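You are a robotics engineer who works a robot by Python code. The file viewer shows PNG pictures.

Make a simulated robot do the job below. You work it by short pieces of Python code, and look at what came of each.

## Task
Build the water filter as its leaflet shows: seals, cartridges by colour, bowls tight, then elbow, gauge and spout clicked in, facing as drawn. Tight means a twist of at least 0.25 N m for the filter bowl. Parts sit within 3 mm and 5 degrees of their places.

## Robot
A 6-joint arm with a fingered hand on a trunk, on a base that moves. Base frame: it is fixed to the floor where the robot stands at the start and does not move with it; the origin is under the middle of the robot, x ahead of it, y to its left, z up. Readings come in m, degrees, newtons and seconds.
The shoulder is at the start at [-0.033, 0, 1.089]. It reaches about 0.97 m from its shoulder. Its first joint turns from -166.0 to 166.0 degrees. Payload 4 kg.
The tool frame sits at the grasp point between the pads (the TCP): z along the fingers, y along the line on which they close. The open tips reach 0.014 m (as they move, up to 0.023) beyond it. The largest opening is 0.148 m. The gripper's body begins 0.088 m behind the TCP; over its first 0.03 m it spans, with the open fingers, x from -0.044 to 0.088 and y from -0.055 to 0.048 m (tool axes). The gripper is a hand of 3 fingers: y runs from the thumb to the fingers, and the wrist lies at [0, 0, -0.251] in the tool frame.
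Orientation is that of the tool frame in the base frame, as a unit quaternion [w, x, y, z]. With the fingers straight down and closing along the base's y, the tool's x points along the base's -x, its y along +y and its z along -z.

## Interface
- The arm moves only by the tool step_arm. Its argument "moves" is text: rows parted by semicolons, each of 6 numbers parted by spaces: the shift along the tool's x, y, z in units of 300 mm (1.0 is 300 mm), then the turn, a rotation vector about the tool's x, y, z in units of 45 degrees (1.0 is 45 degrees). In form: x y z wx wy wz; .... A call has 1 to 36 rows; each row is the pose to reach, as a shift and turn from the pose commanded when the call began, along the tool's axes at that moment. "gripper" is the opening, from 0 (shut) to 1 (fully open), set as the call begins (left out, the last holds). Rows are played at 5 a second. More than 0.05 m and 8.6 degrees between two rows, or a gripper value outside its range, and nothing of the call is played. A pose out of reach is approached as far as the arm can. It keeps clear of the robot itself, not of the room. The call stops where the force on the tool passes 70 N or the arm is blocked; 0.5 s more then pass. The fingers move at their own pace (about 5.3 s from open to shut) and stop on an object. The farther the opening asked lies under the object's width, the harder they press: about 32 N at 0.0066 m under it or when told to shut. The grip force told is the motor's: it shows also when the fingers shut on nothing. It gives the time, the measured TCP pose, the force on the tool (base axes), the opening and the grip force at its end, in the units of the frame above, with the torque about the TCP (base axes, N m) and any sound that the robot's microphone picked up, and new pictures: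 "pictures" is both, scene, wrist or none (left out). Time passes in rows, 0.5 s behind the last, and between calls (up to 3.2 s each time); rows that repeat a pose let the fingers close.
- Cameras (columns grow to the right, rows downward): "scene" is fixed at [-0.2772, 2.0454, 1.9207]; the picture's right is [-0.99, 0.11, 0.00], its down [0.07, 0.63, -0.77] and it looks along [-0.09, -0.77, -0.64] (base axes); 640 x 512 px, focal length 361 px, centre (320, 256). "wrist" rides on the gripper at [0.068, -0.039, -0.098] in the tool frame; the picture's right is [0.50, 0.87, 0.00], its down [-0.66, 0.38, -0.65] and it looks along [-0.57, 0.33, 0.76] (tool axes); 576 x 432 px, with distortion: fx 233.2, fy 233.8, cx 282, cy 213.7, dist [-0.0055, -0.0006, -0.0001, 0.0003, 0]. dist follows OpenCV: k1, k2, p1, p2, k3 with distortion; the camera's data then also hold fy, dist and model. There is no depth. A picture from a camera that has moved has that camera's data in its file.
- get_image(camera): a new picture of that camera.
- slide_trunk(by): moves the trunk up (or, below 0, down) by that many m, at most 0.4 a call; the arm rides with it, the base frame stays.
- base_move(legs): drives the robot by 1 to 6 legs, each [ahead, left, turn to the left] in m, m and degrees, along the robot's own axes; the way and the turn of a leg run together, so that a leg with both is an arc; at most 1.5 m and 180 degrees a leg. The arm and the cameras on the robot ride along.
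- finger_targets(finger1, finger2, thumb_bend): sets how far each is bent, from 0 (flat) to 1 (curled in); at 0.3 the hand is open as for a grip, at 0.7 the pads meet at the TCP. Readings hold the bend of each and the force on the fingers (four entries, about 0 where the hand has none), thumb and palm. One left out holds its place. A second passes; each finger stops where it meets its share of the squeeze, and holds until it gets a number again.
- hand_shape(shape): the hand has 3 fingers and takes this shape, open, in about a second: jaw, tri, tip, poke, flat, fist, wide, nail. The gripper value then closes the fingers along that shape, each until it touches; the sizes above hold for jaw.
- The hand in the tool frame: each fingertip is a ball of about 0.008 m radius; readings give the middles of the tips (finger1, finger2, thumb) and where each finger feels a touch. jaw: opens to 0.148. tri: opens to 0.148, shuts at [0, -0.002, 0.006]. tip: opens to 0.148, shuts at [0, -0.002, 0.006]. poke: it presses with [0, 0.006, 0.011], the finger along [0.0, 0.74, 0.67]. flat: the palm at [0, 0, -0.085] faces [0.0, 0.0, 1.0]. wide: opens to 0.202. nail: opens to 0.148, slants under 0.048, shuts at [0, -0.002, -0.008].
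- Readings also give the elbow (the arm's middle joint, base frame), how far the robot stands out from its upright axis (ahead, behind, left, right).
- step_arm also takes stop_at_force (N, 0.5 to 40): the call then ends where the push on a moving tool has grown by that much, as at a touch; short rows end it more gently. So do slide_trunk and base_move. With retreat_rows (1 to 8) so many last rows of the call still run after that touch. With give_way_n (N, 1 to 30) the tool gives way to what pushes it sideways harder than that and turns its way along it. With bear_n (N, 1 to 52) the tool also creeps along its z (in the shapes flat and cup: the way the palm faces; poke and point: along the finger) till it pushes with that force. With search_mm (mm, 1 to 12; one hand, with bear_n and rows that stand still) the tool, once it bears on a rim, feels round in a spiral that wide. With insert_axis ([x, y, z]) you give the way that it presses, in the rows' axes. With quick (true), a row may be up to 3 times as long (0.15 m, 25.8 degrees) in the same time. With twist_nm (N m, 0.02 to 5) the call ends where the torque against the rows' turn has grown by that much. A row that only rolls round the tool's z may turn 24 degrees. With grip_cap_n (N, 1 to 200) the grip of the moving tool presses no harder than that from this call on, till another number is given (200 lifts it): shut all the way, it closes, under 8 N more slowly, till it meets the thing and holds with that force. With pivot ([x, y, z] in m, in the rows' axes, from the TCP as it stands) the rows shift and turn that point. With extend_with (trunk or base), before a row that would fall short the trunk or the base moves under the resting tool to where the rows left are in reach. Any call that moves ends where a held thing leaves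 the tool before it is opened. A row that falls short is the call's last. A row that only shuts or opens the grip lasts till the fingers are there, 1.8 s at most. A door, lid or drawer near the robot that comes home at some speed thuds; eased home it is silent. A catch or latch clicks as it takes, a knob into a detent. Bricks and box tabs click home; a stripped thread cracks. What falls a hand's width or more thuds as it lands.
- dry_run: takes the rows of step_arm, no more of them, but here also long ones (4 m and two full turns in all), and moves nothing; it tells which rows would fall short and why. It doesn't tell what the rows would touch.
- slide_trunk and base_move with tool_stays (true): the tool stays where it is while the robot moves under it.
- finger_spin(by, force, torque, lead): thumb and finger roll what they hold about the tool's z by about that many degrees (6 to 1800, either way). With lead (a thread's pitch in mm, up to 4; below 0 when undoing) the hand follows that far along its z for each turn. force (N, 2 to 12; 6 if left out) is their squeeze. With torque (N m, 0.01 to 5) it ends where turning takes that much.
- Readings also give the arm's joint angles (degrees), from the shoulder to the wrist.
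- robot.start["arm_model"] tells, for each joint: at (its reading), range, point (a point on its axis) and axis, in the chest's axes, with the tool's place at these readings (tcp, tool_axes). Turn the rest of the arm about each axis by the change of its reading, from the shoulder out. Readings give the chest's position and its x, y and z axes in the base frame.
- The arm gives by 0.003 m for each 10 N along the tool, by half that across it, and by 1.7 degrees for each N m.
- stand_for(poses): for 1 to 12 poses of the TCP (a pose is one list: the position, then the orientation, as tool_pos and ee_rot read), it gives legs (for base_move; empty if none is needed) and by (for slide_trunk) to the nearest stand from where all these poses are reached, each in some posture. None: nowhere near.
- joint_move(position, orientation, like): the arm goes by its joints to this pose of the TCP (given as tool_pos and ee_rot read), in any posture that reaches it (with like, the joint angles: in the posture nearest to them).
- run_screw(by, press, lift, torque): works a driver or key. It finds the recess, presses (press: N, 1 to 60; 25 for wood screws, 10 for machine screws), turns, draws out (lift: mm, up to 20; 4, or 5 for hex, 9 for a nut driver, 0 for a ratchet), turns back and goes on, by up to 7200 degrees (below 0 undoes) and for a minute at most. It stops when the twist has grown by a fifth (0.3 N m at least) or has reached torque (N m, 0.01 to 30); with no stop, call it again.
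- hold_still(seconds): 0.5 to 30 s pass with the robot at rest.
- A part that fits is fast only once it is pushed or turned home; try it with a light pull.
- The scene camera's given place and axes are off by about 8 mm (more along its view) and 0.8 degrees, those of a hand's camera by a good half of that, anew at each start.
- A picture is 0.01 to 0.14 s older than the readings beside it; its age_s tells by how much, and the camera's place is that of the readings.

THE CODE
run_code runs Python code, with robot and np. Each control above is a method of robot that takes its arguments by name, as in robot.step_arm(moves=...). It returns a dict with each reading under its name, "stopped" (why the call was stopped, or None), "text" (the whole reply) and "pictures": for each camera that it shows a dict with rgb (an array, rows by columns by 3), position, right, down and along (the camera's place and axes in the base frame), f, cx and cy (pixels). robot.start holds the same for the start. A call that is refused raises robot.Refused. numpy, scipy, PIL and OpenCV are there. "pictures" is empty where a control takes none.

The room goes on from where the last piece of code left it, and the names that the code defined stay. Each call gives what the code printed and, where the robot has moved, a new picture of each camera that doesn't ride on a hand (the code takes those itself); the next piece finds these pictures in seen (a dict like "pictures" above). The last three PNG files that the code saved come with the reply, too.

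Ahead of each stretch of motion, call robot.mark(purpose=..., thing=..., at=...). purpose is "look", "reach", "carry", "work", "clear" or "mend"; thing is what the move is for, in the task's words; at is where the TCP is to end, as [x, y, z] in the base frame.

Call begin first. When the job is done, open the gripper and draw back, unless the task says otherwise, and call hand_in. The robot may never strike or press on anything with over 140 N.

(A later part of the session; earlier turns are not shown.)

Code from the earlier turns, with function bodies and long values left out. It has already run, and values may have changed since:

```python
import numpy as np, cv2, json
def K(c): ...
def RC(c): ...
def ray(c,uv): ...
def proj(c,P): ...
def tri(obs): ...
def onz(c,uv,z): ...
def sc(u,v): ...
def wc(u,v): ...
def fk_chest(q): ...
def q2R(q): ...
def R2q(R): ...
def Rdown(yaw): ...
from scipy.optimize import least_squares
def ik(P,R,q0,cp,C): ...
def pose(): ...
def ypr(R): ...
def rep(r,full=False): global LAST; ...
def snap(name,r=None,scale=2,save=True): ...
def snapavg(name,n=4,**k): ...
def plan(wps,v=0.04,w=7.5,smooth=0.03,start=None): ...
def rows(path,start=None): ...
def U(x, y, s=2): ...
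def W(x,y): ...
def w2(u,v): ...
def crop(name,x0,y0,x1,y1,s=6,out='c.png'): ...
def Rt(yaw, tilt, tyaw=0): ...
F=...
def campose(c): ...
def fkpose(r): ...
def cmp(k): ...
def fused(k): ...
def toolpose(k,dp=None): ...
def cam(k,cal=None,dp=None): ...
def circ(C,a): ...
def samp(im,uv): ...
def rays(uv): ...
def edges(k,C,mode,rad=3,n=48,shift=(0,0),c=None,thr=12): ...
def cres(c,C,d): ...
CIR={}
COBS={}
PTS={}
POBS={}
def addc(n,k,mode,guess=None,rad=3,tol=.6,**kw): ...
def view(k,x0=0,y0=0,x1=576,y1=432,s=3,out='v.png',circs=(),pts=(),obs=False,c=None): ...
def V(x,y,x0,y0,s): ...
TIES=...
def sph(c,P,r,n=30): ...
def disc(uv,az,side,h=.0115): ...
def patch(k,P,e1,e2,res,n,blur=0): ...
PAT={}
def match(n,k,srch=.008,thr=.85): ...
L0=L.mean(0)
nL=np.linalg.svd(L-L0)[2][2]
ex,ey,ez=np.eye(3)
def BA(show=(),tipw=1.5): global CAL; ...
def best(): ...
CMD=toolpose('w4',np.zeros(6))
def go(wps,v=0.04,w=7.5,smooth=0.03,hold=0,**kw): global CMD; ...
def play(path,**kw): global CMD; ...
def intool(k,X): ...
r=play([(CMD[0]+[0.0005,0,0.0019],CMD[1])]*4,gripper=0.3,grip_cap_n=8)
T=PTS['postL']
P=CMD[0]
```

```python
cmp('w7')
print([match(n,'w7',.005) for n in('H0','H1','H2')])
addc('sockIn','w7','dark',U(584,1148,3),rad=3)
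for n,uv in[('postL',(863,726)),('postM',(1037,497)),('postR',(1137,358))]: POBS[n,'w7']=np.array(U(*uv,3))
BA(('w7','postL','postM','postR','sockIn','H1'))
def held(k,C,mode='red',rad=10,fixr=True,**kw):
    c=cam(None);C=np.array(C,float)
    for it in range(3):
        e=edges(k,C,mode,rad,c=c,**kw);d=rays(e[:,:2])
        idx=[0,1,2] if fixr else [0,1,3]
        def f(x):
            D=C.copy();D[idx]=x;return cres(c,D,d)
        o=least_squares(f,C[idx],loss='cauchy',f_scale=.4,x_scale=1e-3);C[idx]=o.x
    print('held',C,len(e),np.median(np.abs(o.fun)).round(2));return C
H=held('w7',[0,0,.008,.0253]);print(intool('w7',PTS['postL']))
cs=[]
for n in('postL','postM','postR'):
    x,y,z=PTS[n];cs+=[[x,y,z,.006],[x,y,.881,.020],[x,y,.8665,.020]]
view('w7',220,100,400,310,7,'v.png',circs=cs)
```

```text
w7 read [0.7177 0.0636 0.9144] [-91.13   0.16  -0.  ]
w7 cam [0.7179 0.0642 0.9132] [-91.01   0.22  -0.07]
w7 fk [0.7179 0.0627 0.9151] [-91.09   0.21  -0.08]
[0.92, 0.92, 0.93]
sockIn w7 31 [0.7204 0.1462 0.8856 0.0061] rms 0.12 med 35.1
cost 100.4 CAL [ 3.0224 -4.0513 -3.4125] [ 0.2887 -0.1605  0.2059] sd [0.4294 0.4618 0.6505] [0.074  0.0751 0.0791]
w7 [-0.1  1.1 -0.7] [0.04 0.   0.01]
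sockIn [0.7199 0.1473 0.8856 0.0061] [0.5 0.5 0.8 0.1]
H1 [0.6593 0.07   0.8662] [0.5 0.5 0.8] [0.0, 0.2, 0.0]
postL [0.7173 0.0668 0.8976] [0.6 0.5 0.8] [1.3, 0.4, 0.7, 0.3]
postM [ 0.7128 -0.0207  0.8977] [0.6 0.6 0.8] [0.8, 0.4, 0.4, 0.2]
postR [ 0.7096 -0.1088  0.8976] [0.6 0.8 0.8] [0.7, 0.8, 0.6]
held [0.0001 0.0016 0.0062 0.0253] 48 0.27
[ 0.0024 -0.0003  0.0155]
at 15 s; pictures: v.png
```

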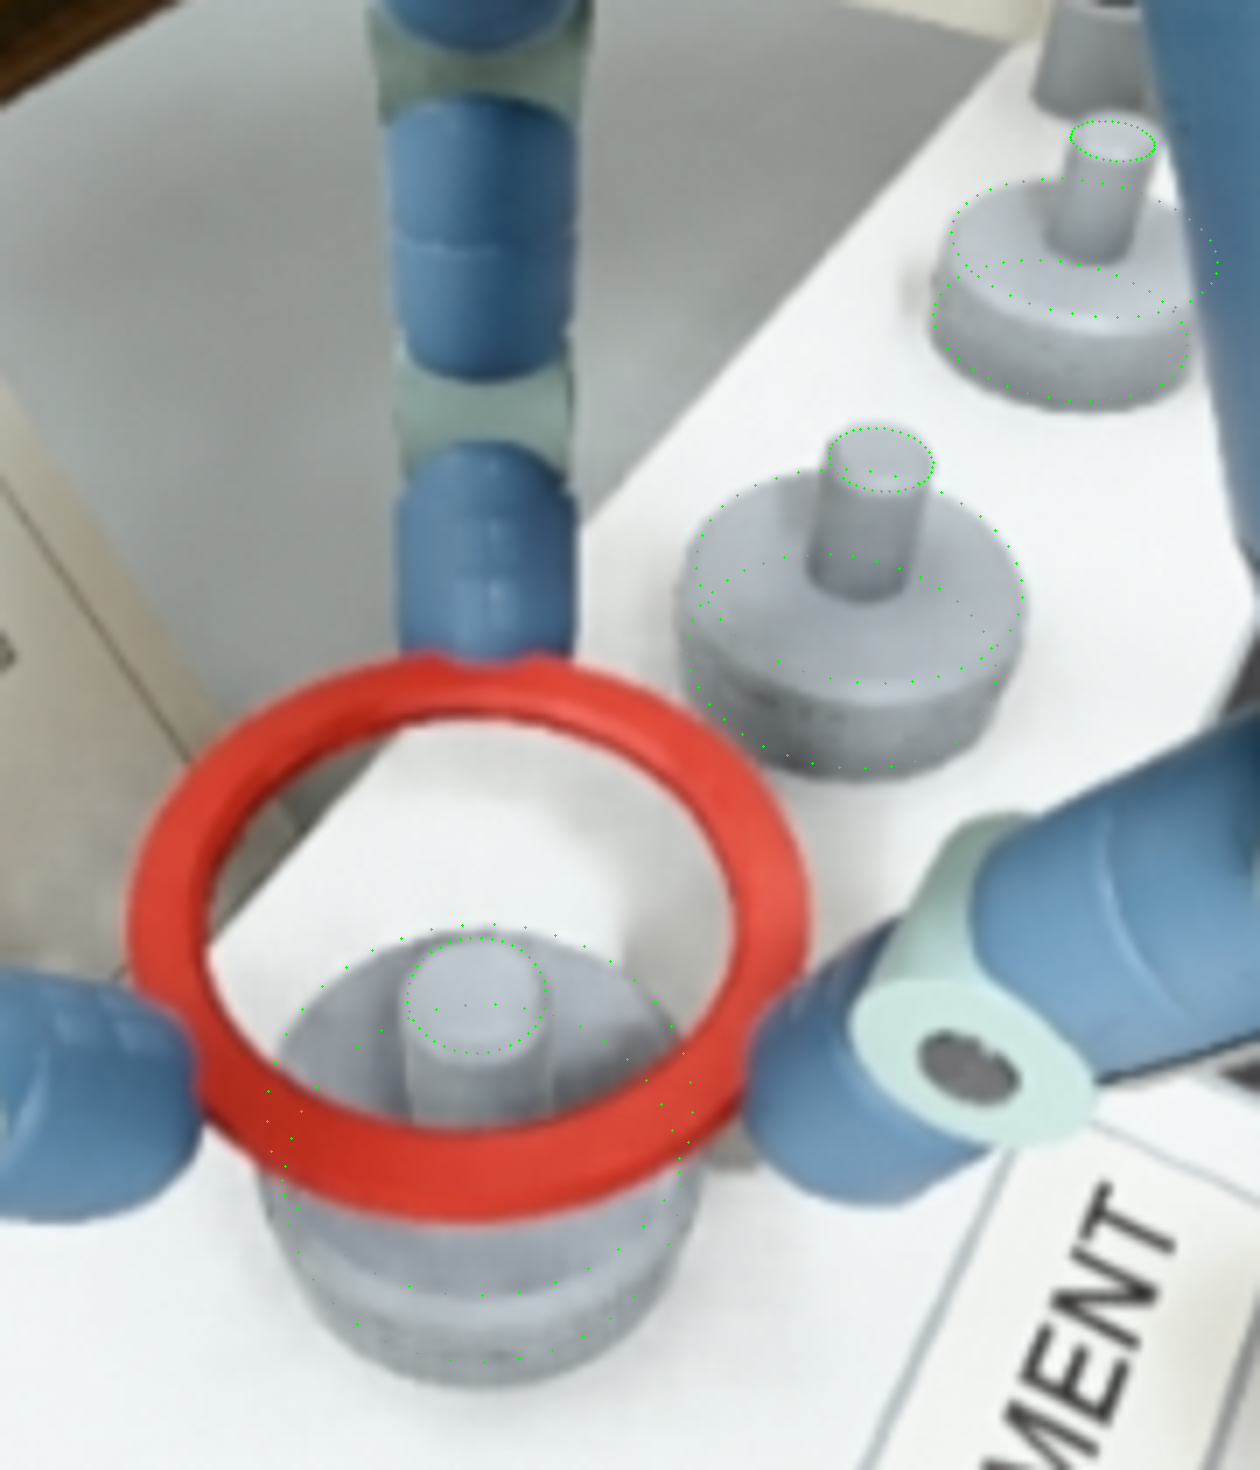

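```python
def tocmd(k,X,off=(0,0,0)):
    # commanded position that puts tool point 'off' at X (vision frame), from picture k at the present pose
    P,R=toolpose(k);return CMD[0]+(np.array(X[:3])-R@np.array(off[:3])-P)
T=tocmd('w7',[*(PTS['postL'][:2]+[0,0.0002]),0.8815],(-0.0002,0.0014,0))
r=go([(T+[0,0,.016],None)],v=.02)
r=go([(T,None)],v=.005,stop_at_force=4);snapavg('w8');
```

```text
t 15.5 stop None pos [0.7172 0.067  0.8986] ypr [-91.13   0.16  -0.  ] F [0.1, 0.0, 0.0] M [0.0, -0.01, 0.01] w 0.0528 gf 7.9 ff [5.9, 6.5, 0.0, 0.1, 5.9, 0.1]
  extra {'touch': [[0.024, 0.0148, 0.0045], [-0.0258, 0.0138, 0.0049], [0.001, -0.0266, 0.0047]], "joints allow a turn about the tool's z of": [160.0, -180.0]}
  best [0.7168 0.0677 0.8983] best-cmd [ 1.4 -1.4 -1.1] [ 0.2  -0.01 -0.12]
t 17.4 stop stopped in row 5: the force on the tool changed by as much as was asked; the commanded pose now lies on the row's line, as far along as the tool got pos [0.7159 0.0681 0.8853] ypr [-91.13   0.16   0.16] F [0.2, -0.4, 0.5] M [0.0, 0.01, 0.01] w 0.053 gf 8.3 ff [6.2, 7.5, 0.0, 0.1, 6.5, 0.0]
  extra {'touch': [[0.0236, 0.0152, 0.0046], [-0.0255, 0.0137, 0.0064], [0.0013, -0.0267, 0.0047]], "joints allow a turn about the tool's z of": [160.0, -180.0], 'stopped in row 5': "the force on the tool changed by as much as was asked; the commanded pose now lies on the row's line, as far along as the tool got"}
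  best [0.7153 0.0679 0.8843] best-cmd [0. 0. 0.] [0. 0. 0.]
at 17 s; pictures: scene, w8.png
```

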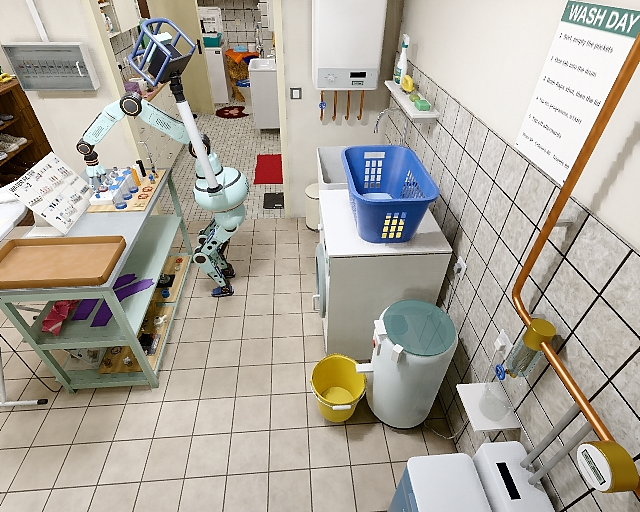

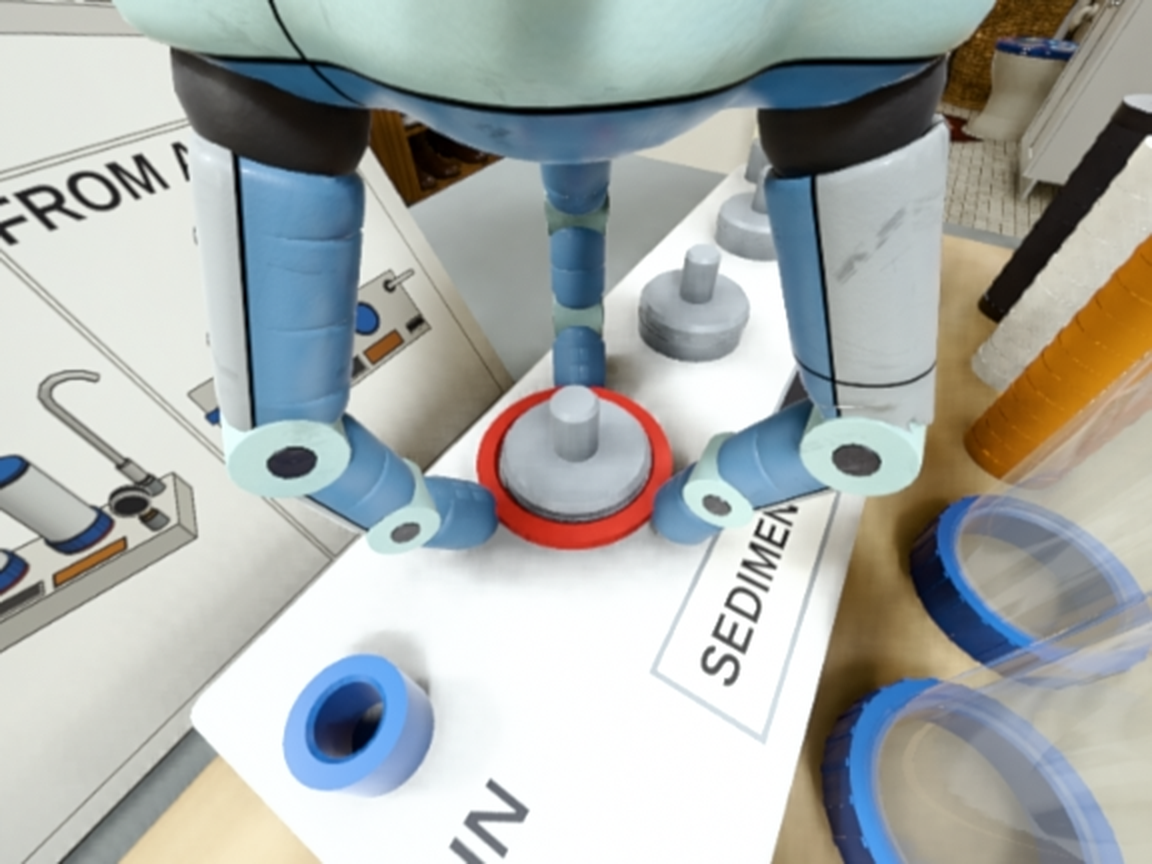

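```python
r=go([([CMD[0][0]+.0004,CMD[0][1]-.0004,0.879],None)],v=.002,stop_at_force=6);snapavg('w9');print(r['text'])
```

```text
t 18.6 stop stopped in row 3: the force on the tool changed by as much as was asked; the commanded pose now lies on the row's line, as far along as the tool got pos [0.716  0.0681 0.8852] ypr [-91.13   0.16   0.16] F [-0.4, 0.2, 1.8] M [-0.03, 0.03, -0.04] w 0.053 gf 7.5 ff [6.5, 7.6, 0.0, 0.1, 6.6, 0.0]
  extra {'touch': [[0.0235, 0.0153, 0.006], [-0.0265, 0.0144, 0.0059], [0.0012, -0.0275, 0.0054]], "joints allow a turn about the tool's z of": [160.0, -180.0], 'stopped in row 3': "the force on the tool changed by as much as was asked; the commanded pose now lies on the row's line, as far along as the tool got"}
  best [0.7154 0.0679 0.8843] best-cmd [0. 0. 0.] [0. 0. 0.]
t: 18.6
tool_pos: [0.716, 0.0681, 0.8852]
ee_rot: [0.0, 0.714, 0.7, 0.002]
wrist_force: [-0.4, 0.2, 1.8]
moment: [-0.03, 0.03, -0.04]
grip_width: 0.053
gripper_force: 7.5
shape: jaw
bend: [0.56, 0.56, 0.56]
finger forces: [6.5, 7.6, 0.0, 0.1, 6.6, 0.0]
fingertips: [[0.0298, 0.0151, 0.0054], [-0.0303, 0.0172, 0.0056], [0.0003, -0.0318, 0.0051]]
touch: [[0.0235, 0.0153, 0.006], [-0.0265, 0.0144, 0.0059], [0.0012, -0.0275, 0.0054]]
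joint angles: [-6.8, 34.6, 0.0, 87.2, -1.2, 49.0, 8.6]
elbow: [0.4334, 0.0301, 1.3314]
joints allow a turn about the tool's z of: [160.0, -180.0]
trunk travel left (down, up): [-0.241, 0.076]
robot x, y, heading: [0.1805, 0.0001, -0.0]
stands out: [0.587, 0.297, 0.357, 0.26]
chest position: [0.1173, -0.0, 1.0941]
chest axes: [[0.9871, 0.0015, -0.1601], [-0.0015, 1.0, 0.0], [0.1601, 0.0002, 0.9871]]
stopped in row 3: the force on the tool changed by as much as was asked; the commanded pose now lies on the row's line, as far along as the tool got
at 19 s; pictures: scene, w9.png
```

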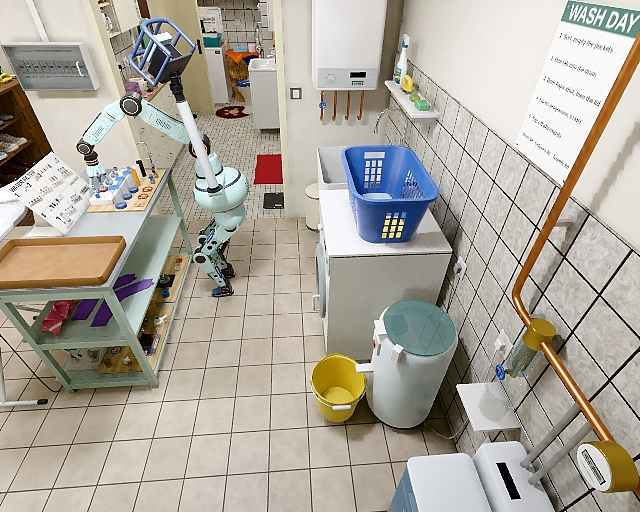

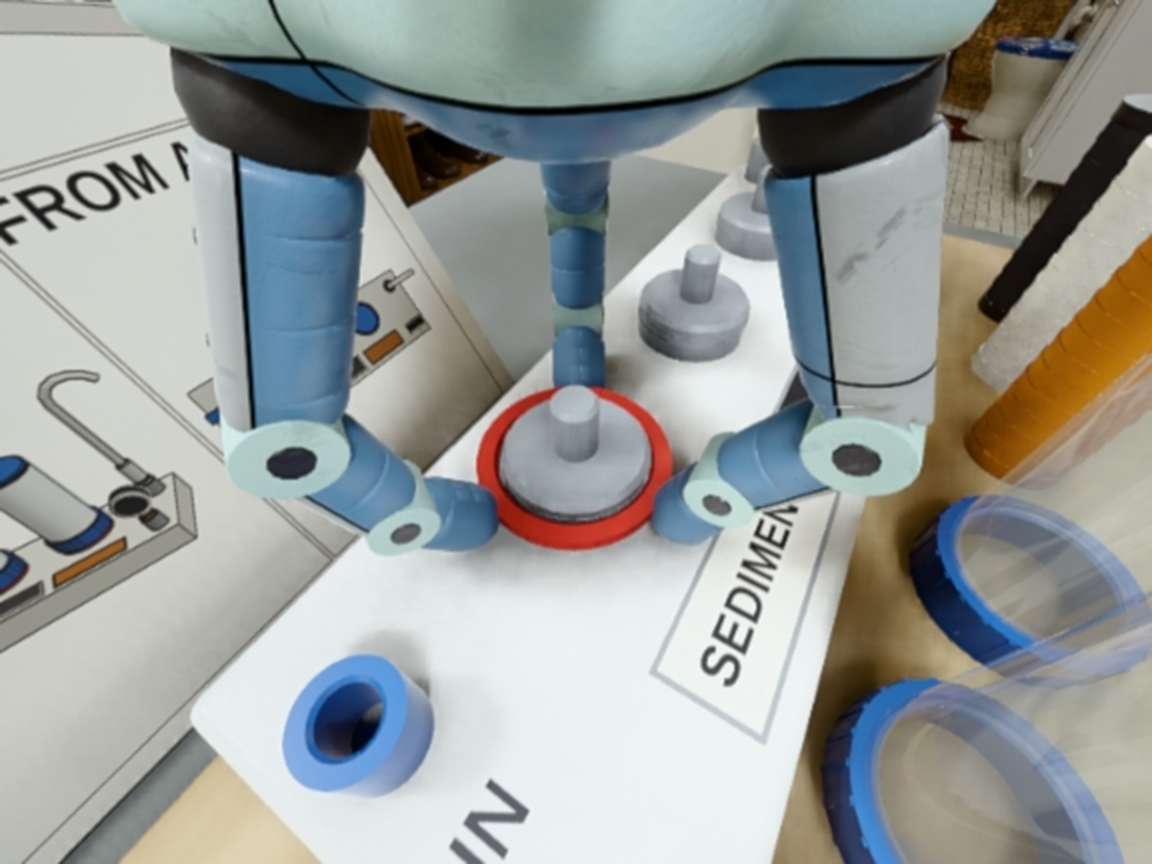

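```python
cmp('w9')
for i,uv in enumerate([(1052,1070),(1090,960),(965,1080),(1100,1170),(770,1262)]):
    n='G%d'%i;POBS[n,'w7']=np.array(U(*uv,3));PTS[n]=onz(cam('w7'),POBS[n,'w7'],.866);PAT[n]=('w7',ex,ey,.005)
    print(n,[match(n,k,.005,.8) for k in('w9',)])
TIES[4][0].extend(['G%d'%i for i in range(5)])
print([match(n,'w9',.005) for n in('H0','H1')])
addc('sockIn','w9','dark',U(345,718),rad=3)
for n,uv in[('postL',(574,403)),('postM',(703,254))]: POBS[n,'w9']=np.array(U(*uv))
BA(('w7','w9','postL','postM','sockIn','H1','G0','G2'))
print(intool('w9',PTS['postL']),intool('w9',PTS['G0']))
H=held('w9',[0,0,.008,.0253])
view('w9',200,160,380,300,8,'v.png')
```

```text
w9 read [0.716  0.0681 0.8852] [-91.13   0.16   0.16]
w9 cam [0.7159 0.0679 0.8826] [-90.88   0.37   0.03]
w9 fk [0.7155 0.0678 0.8851] [-91.02   0.19   0.04]
G0 [0.94]
G1 [0.95]
G2 [0.98]
G3 [0.99]
G4 [0]
[0.91, 0.87]
sockIn w9 32 [0.7203 0.1466 0.8856 0.0062] rms 0.19 med 46.5
cost 104.3 CAL [ 3.0388 -4.1578 -3.5928] [ 0.2906 -0.1662  0.225 ] sd [0.4185 0.4719 0.6566] [0.0708 0.0744 0.0789]
w7 [-0.1  0.8 -0.5] [0.02 0.   0.03]
w9 [-0.1  0.5 -0.5] [ 0.03  0.   -0.04]
sockIn [0.7198 0.147  0.886  0.0061] [0.5 0.4 0.8 0. ]
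G0 [0.6597 0.0983 0.8667] [0.5 0.4 0.8] [0.1, 0.1]
G2 [0.6733 0.1075 0.8667] [0.5 0.4 0.8] [0.1, 0.1]
H1 [0.6591 0.0697 0.8667] [0.5 0.5 0.8] [0.0, 0.2, 0.1, 0.1]
postL [0.7172 0.0667 0.8981] [0.5 0.5 0.8] [1.4, 0.4, 0.7, 0.2, 0.2]
postM [ 0.7129 -0.0211  0.8982] [0.5 0.6 0.8] [0.8, 0.5, 0.3, 0.3, 0.5]
[-0.0016  0.0018 -0.0148] [ 0.0289 -0.0562  0.0167]
held [0.0013 0.0006 0.0033 0.0253] 45 0.69
at 19 s; pictures: v.png
```

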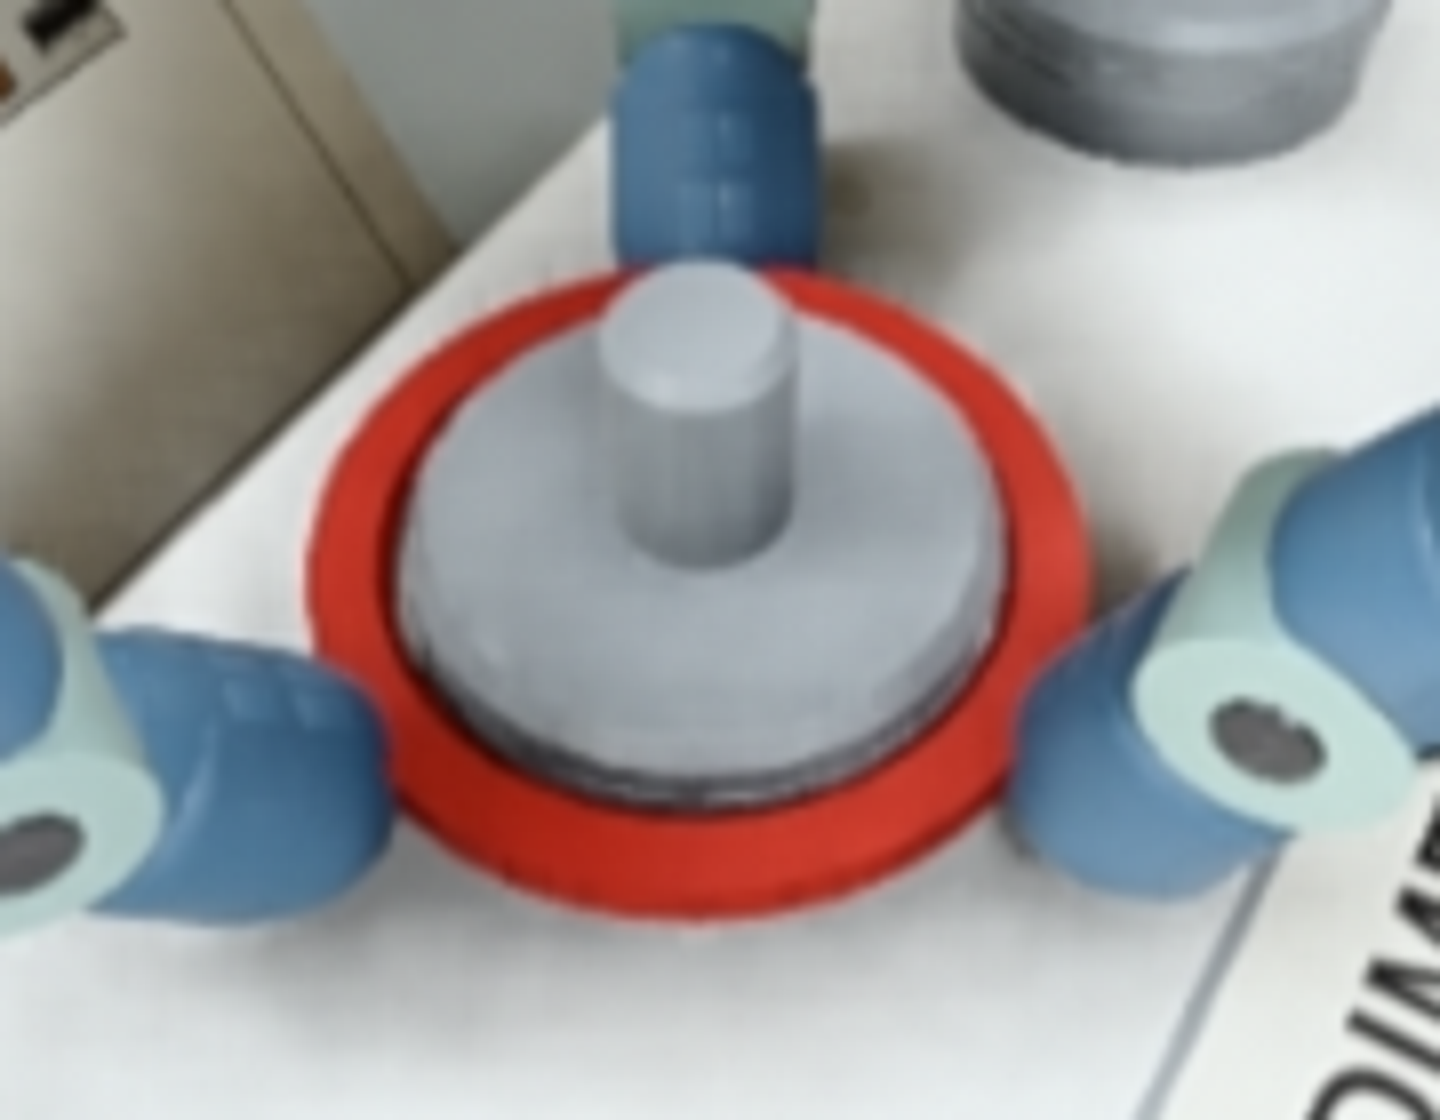

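```python
robot.mark(purpose='clear',thing='seal',at=list(CMD[0]+[0,0,.002]))
r=play([(CMD[0]+[0,0,.001],CMD[1]),(CMD[0]+[0,0,.002],CMD[1])],gripper=.47);snapavg('w10')
CIR['ringL']=np.r_[PTS['postL'][:2],.869,.0253]
view('w10',200,160,380,300,8,'v.png',circs=[[*PTS['postL'][:2],.8705,.028],[*PTS['postL'][:2],.8665,.028]])
```

```text
t 20.1 stop None pos [0.7161 0.0697 0.8874] ypr [-91.13   0.16  -0.  ] F [0.0, 0.4, 0.1] M [0.01, 0.02, 0.02] w 0.0707 gf 0.0 ff [0.0, 0.1, 0.0, 0.0, 0.0, 0.0]
  extra {"joints allow a turn about the tool's z of": [160.0, -180.0]}
  best [0.7158 0.0694 0.8866] best-cmd [0.4 1.5 0.4] [ 0.05  0.04 -0.04]
at 20 s; pictures: scene, w10.png, v.png
```

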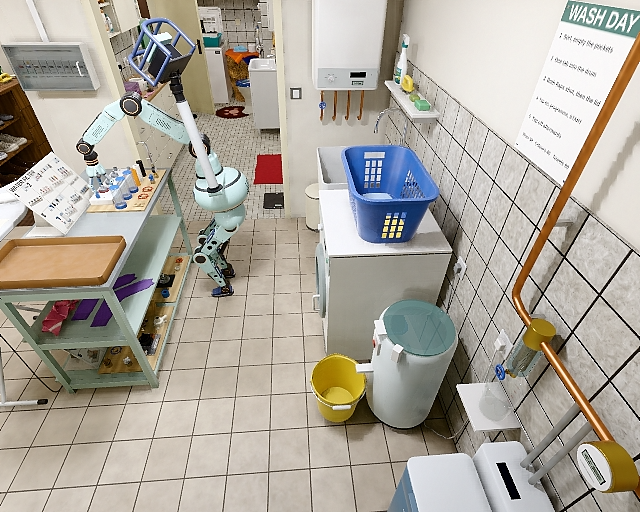

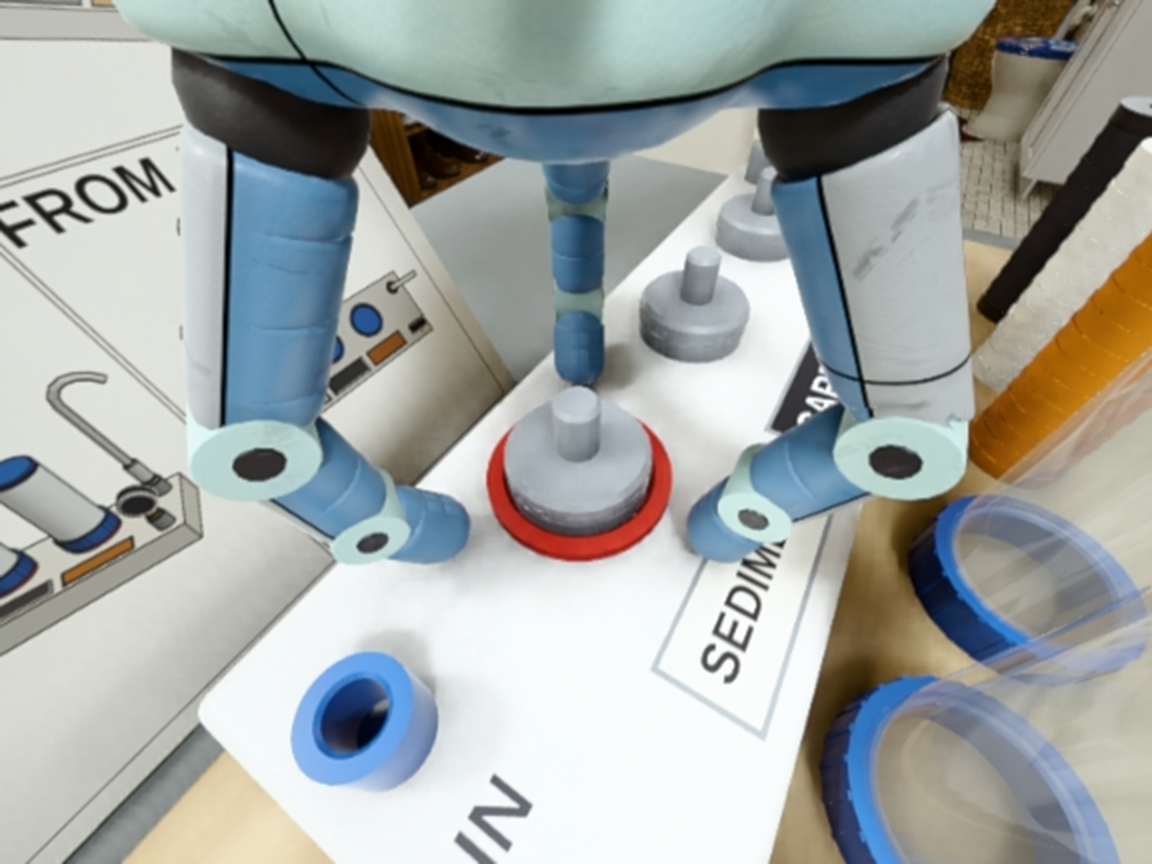

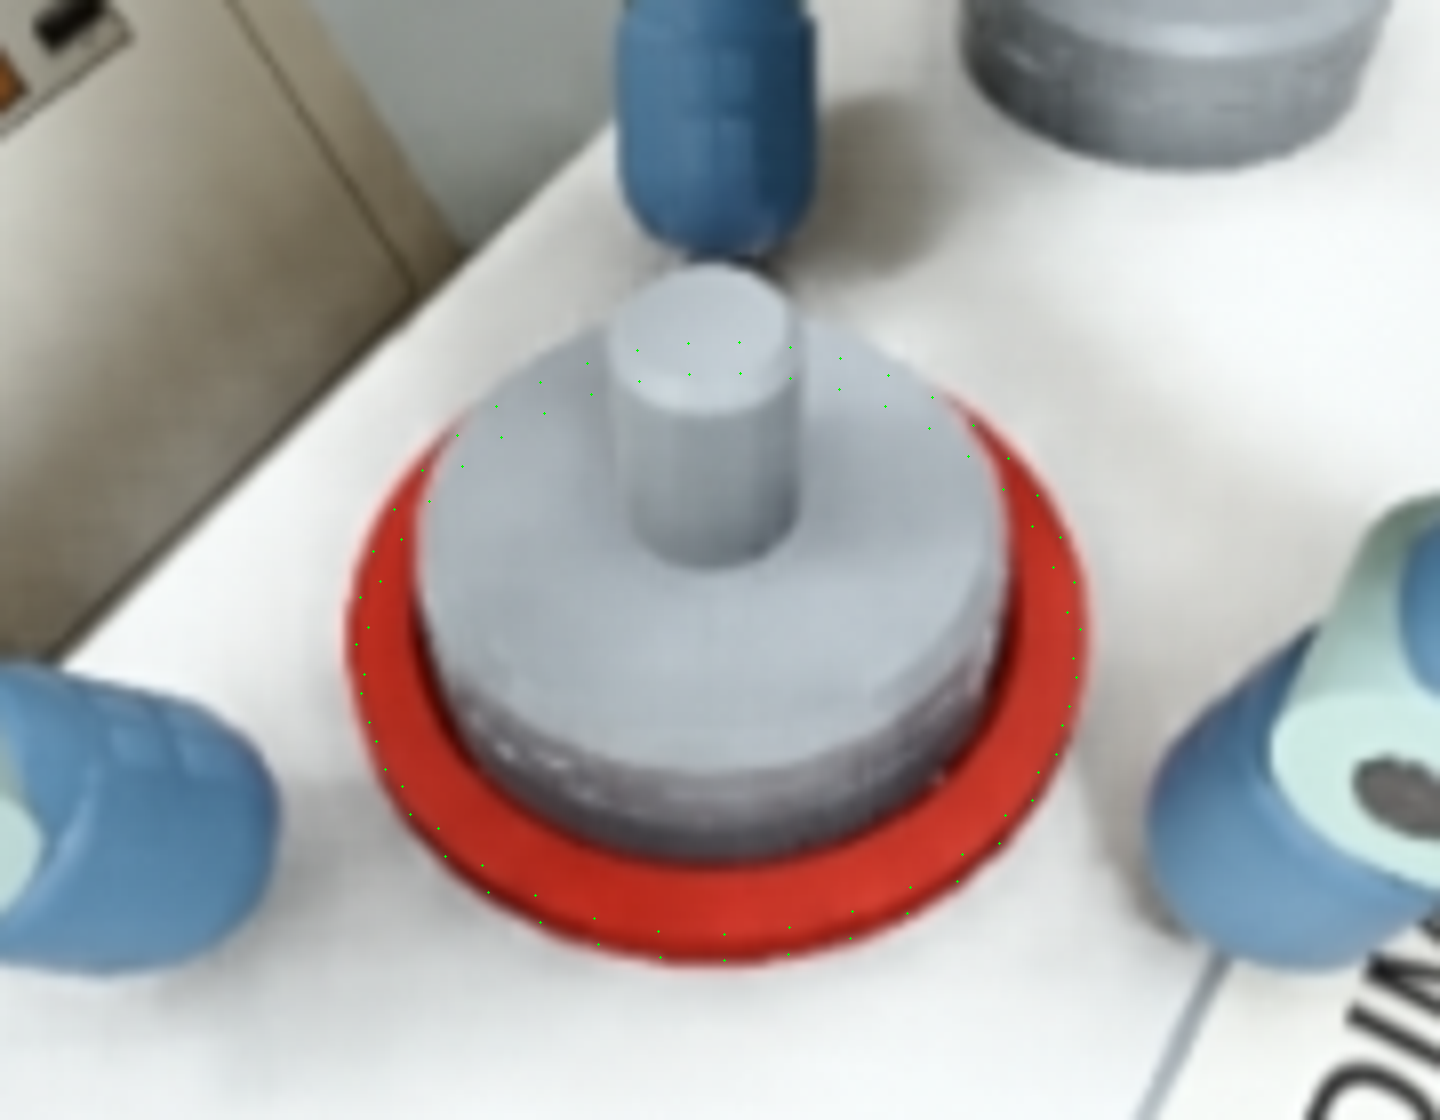

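```python
for n,ks in[('bowl1',['w0','w1','w2','w4']),('bowl2',['w0','w2','w4']),('bowl3',['w0','w2','w4'])]:
    P,e=tri([(cam(k),uv) for k,uv in F[n]]);CIR[n]=np.r_[P,.025]
    for k in ks: addc(n,k,'blue',rad=3)
CIR['black']=np.r_[tri([(cam(k),uv) for k,uv in F['black']])[0],.0065];print(CIR['black'])
TIES+= [(['bowl1','bowl2','bowl3'],2)]
BA(('bowl1','bowl2','bowl3','orange','white','seal1','seal2'))
print('elbow mouth',tri([(cam('w4'),V(1180,436,150,80,5)),(cam('w1'),V(146,950,140,50,5)),(cam('w0'),w2(437,750))]))
print('elbow top',tri([(cam('w4'),V(1218,368,150,80,5)),(cam('w1'),V(207,975,140,50,5)),(cam('w0'),w2(492,760))]))
print('gauge',tri([(cam('w1'),V(360,1085,140,50,5)),(cam('w0'),w2(632,832))]))
print('spout collar',tri([(cam('w1'),V(620,1125,140,50,5)),(cam('w0'),w2(845,860))]))
print('spout tip',tri([(cam('w1'),V(718,712,140,50,5)),(cam('w0'),w2(955,490))]))
```

```text
bowl1 w0 36 [0.5762 0.0162 0.9511 0.0255] rms 0.26 med 22.9
bowl1 w1 46 [0.5773 0.0164 0.9511 0.0256] rms 0.22 med 32.8
bowl1 w2 48 [0.5779 0.0174 0.9511 0.0255] rms 0.17 med 40.8
bowl1 w4 29 [0.5801 0.0199 0.9511 0.028 ] rms 0.21 med 39.1
bowl2 w0 37 [0.5932 0.0935 0.9504 0.0256] rms 0.34 med 28.0
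bowl2 w2 34 [0.5939 0.0933 0.9504 0.0254] rms 0.17 med 34.4
bowl2 w4 25 [0.5933 0.0927 0.9504 0.0269] rms 0.26 med 35.3
bowl3 w0 34 [0.5961 0.1903 0.9502 0.0252] rms 0.28 med 29.4
bowl3 w2 38 [0.5972 0.1915 0.9502 0.0257] rms 0.23 med 28.8
bowl3 w4 32 [0.598  0.1911 0.9502 0.0256] rms 0.32 med 39.1
[ 0.5681 -0.1739  0.928   0.0065]
cost 171.4 CAL [ 2.8539 -4.0401 -3.5593] [ 0.3504 -0.1631  0.2807] sd [0.4029 0.4535 0.6434] [0.0644 0.0713 0.0757]
bowl1 [0.5783 0.018  0.95   0.0257] [0.4 0.4 0.7 0.1]
bowl2 [0.5942 0.0937 0.9501 0.0256] [0.4 0.4 0.7 0.1]
bowl3 [0.5975 0.1912 0.9502 0.0255] [0.5 0.5 0.7 0.1]
orange [ 0.5732 -0.0543  0.9275  0.0066] [0.4 0.4 0.8 0.1]
seal1 [0.4963 0.0193 0.8382 0.0252] [0.5 0.5 0.7 0.1]
seal2 [0.5003 0.1039 0.8381 0.0252] [0.5 0.4 0.7 0.1]
white [ 0.5706 -0.114   0.9275  0.0065] [0.4 0.4 0.7 0.1]
elbow mouth (array([ 0.4856, -0.0413,  0.8791]), [0.61, 0.14, 0.3])
elbow top (array([ 0.4859, -0.0725,  0.8852]), [0.65, 0.72, 0.33])
gauge (array([ 0.4822, -0.1454,  0.8817]), [0.01, 0.01])
spout collar (array([ 0.5125, -0.2265,  0.8803]), [0.63, 0.49])
spout tip (array([ 0.5727, -0.23  ,  1.0103]), [0.02, 0.01])
at 20 s; pictures: none, as the robot has not moved
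```

```python
for q in [q for q in COBS if q[0].startswith('bowl')]: del COBS[q]
BA(('seal1','seal2','postM','postR','postL'))
OBS={'bowl1':(.5778,.0172,.027,.831,.952),'bowl2':(.5938,.0933,.027,.831,.952),'bowl3':(.5972,.1912,.027,.831,.952),
'orange':(.573,-.0545,.0175,.831,.928),'white':(.5705,-.114,.0175,.831,.928),'black':(.568,-.174,.0175,.831,.928),
'elbow':(.486,-.0725,.012,.831,.889),'elbow_m':(.4856,-.05,.011,.868,.889),'gauge':(.482,-.1454,.022,.831,.903),
'spout':(.5125,-.2265,.012,.831,1.03),'spout_a':(.54,-.228,.02,1.01,1.04),'spout_t':(.57,-.23,.008,1.0,1.03),
'sockIn':(.7198,.147,.011,.866,.886),'sockOut':(.727,-.188,.011,.866,.886),'sockBar':(.647,-.185,.011,.866,.886)}
for n in('postL','postM','postR'): OBS['boss'+n[-1]]=(*PTS[n][:2],.021,.866,.881);OBS[n]=(*PTS[n][:2],.006,.866,.898)
def handpts(w):
    rt=w/2+.008;rk=np.interp(rt,[.008,.034,.043,.047,.082],[.048,.060,.064,.066,.068]);S=[]
    for az in(30,150,270):
        e=np.array([np.cos(np.radians(az)),np.sin(np.radians(az)),0])
        ch=[(.036,-.092,.013),(rk,-.042,.012),(min(rt+.015,max(rt,.066)),-.008,.010),(rt,.006,.0095)]
        for a,b in zip(ch[:-1],ch[1:]):
            for t in np.linspace(0,1,7):
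                r,z,q=np.array(a)*(1-t)+np.array(b)*t;S.append([*(e*r+[0,0,z]),q])
    for z in(-.097,-.11,-.125,-.14,-.16,-.18,-.2):
        for az in range(0,360,20): S.append([.038*np.cos(np.radians(az)),.038*np.sin(np.radians(az)),z,.012])
    S.append([.071,-.041,-.108,.02]);S.append([.055,-.032,-.115,.02])
    return np.array(S)
def clear(P,R,w,skip=(),top=2):
    S=handpts(w);X=np.array(P)+S[:,:3]@R.T;out=[]
    for n,(x,y,r,z0,z1) in OBS.items():
        if n in skip: continue
        dr=np.hypot(X[:,0]-x,X[:,1]-y)-r;dz=np.maximum(X[:,2]-z1,z0-X[:,2])
        d=np.where((dr>0)&(dz>0),np.hypot(dr,dz),np.maximum(dr,dz))-S[:,3];out.append((round(float(d.min()*1e3),1),n))
    m=(X[:,1]>0)&(X[:,2]<1.1)
    if m.any(): out.append((round(float((((X-L0)@nL)*np.sign(nL[2])-S[:,3])[m].min()*1e3),1),'leaflet'))
    return sorted(out)[:top]
def pathclear(wps,w,skip=(),**k):
    return min(clear(P,R,w,skip,1)[0] for P,R in plan(wps,v=k.get('v',.04)/5,w=1.5,smooth=k.get('smooth',.03),start=CMD))
for y in(-110,-100,-91,-80,-70):
    print(y,clear([.5003,.104,.846],Rdown(y),.07),clear([.4963,.019,.846],Rdown(y),.07),clear([*PTS['postM'][:2],.883],Rdown(y),.07,('bossM','postM')),clear([*PTS['postR'][:2],.883],Rdown(y),.07,('bossR','postR')))
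```

```text
cost 104.3 CAL [ 3.0388 -4.1581 -3.5939] [ 0.2906 -0.1662  0.225 ] sd [0.4185 0.472  0.6566] [0.0708 0.0744 0.0789]
seal1 [0.4961 0.0188 0.8382 0.0253] [0.5 0.5 0.8 0.1]
seal2 [0.5002 0.1037 0.8381 0.0253] [0.5 0.5 0.8 0.1]
postL [0.7172 0.0667 0.8981] [0.5 0.5 0.8] [1.4, 0.4, 0.7, 0.2, 0.2]
postM [ 0.7129 -0.0211  0.8982] [0.5 0.6 0.8] [0.8, 0.5, 0.3, 0.3, 0.5]
postR [ 0.7095 -0.109   0.8982] [0.6 0.7 0.8] [0.8, 0.8, 0.5]
-110 [(17.2, 'bowl2'), (27.4, 'bowl3')] [(-0.4, 'elbow_m'), (5.3, 'bowl1')] [(6.1, 'bossR'), (15.7, 'postR')] [(3.1, 'sockOut'), (35.0, 'bossM')]
-100 [(17.5, 'bowl2'), (22.7, 'bowl1')] [(4.5, 'bowl1'), (10.8, 'elbow_m')] [(12.1, 'bossR'), (23.2, 'postR')] [(4.5, 'sockOut'), (25.6, 'bossM')]
-91 [(16.8, 'bowl1'), (17.3, 'bowl2')] [(5.5, 'bowl1'), (19.4, 'orange')] [(16.8, 'bossL'), (19.5, 'bossR')] [(9.8, 'sockOut'), (17.4, 'bossM')]
-80 [(13.4, 'bowl1'), (17.5, 'bowl2')] [(4.5, 'bowl1'), (13.7, 'orange')] [(8.6, 'bossL'), (19.0, 'postL')] [(9.1, 'bossM'), (19.2, 'sockOut')]
-70 [(14.8, 'bowl1'), (14.9, 'bowl2')] [(5.3, 'bowl1'), (13.1, 'orange')] [(4.3, 'bossL'), (13.0, 'postL')] [(4.5, 'bossM'), (13.4, 'postM')]
at 20 s; pictures: none, as the robot has not moved
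```

```python
G=np.r_[CIR['seal2'][:2]-[.0008,0],0.8468];P=CMD[0]
robot.mark(purpose='reach',thing='seal',at=list(G))
wps=[([P[0],P[1],.99],None),([G[0],G[1],.99],None),(G,Rdown(-91))]
print(pathclear(wps,.07,('bossL','postL')))
go(wps,v=.04);snapavg('w11')
H=held('w11',[0,0,.008,.0253])
```

```text
(17.4, 'bowl1')
t 23.0 stop None pos [0.4978 0.1033 0.8471] ypr [-91.05   0.08  -0.24] F [0.5, 0.2, 0.3] M [0.03, 0.0, -0.02] w 0.07 gf 0.1 ff [0.0, 0.1, 0.0, 0.0, 0.0, 0.0]
  extra {"joints allow a turn about the tool's z of": [150.0, -190.0]}
  best [0.4978 0.1042 0.8468] best-cmd [-1.5  0.5  0. ] [ 0.14  0.16 -0.07]
held [-0.0006  0.0019  0.0088  0.0253] 48 0.37
at 23 s; pictures: scene, w11.png
```

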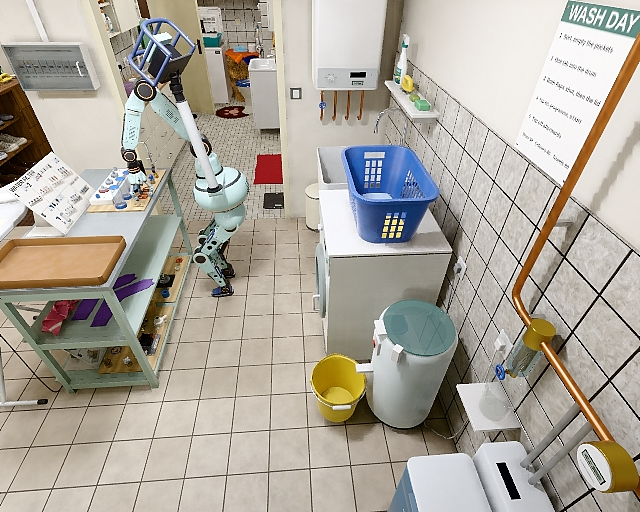

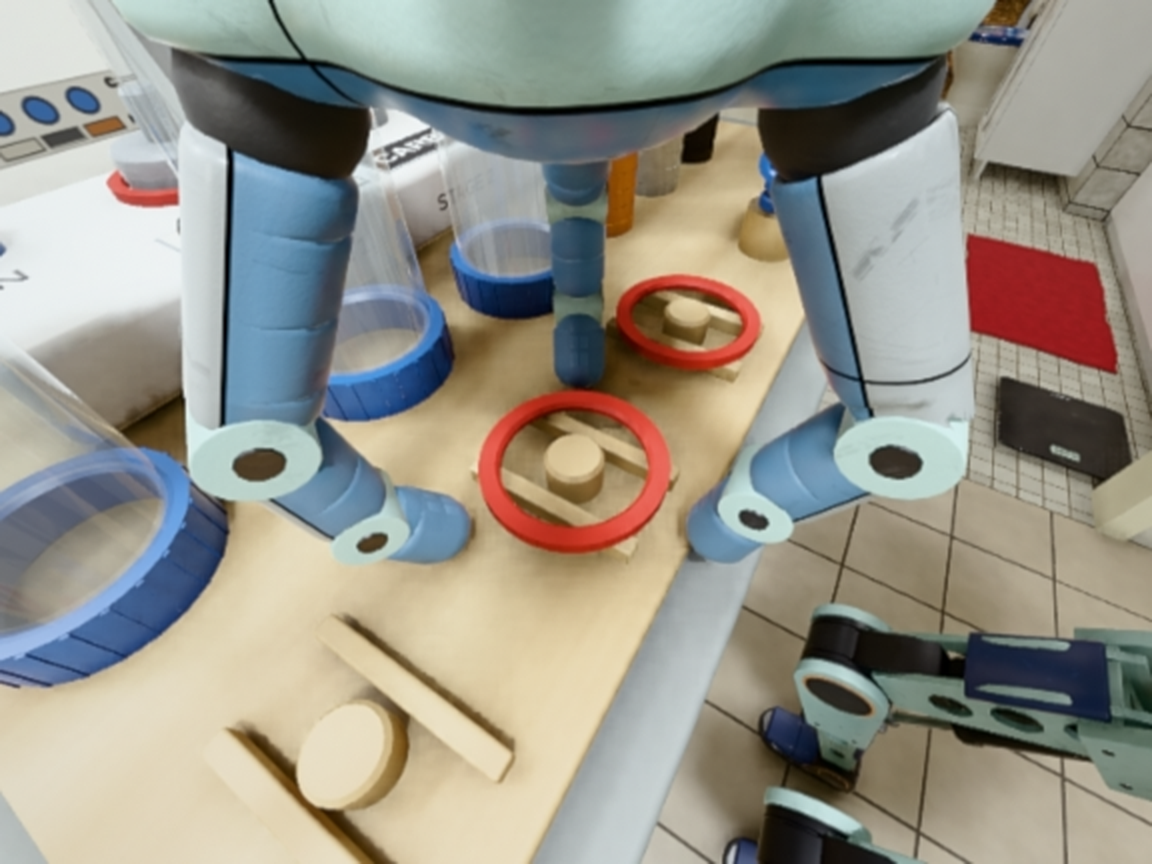

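```python
r=play([(CMD[0]+[0.0005,0,-0.0006],CMD[1])]*3,gripper=0.3,grip_cap_n=8)
assert .05<r['grip_width']<.057 and r['gripper_force']>5
T=PTS['postM']+[-.0016,0.001,0];P=CMD[0]
robot.mark(purpose='carry',thing='seal',at=[T[0],T[1],0.885])
go([([P[0],P[1],0.995],None),([T[0],T[1],0.99],None),([T[0],T[1],0.91],None)],v=.04,smooth=.03);snapavg('w12',scale=3)
H=held('w12',[0,0,.008,.0253]);print(intool('w12',PTS['postM']))
```

```text
t 24.1 stop None pos [0.4995 0.1044 0.8472] ypr [-91.13   0.24   0.08] F [0.0, -0.3, 0.3] M [-0.05, -0.01, -0.01] w 0.0547 gf 8.0 ff [6.1, 7.0, 0.1, 0.0, 5.5, 0.1]
  extra {'mean force': [0.13, 0.07, 0.82], 'touch': [[0.0234, 0.0147, 0.0054], [-0.0269, 0.0146, 0.0068], [0.001, -0.0287, 0.0052]], "joints allow a turn about the tool's z of": [150.0, -190.0]}
  best [0.4997 0.1047 0.8465] best-cmd [-0.2  1.   0.3] [ 0.23 -0.12 -0.12]
t 27.1 stop None pos [ 0.7121 -0.0199  0.9115] ypr [-91.13  -0.08  -0.08] F [-0.2, 0.2, -0.5] M [0.0, 0.01, -0.04] w 0.0547 gf 8.1 ff [5.6, 6.1, 0.1, 0.0, 5.4, 0.0]
  extra {'touch': [[0.0221, 0.0146, 0.0056], [-0.0264, 0.0129, 0.0051], [0.0004, -0.0275, 0.0046]], "joints allow a turn about the tool's z of": [170.0, -170.0]}
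  best [ 0.7118 -0.0194  0.9111] best-cmd [0.6 0.6 1.1] [-0.05  0.14 -0.09]
held [-0.0002  0.0006  0.0061  0.0253] 48 0.16
[-0.0019  0.0011  0.0129]
at 27 s; pictures: scene, w12.png
```

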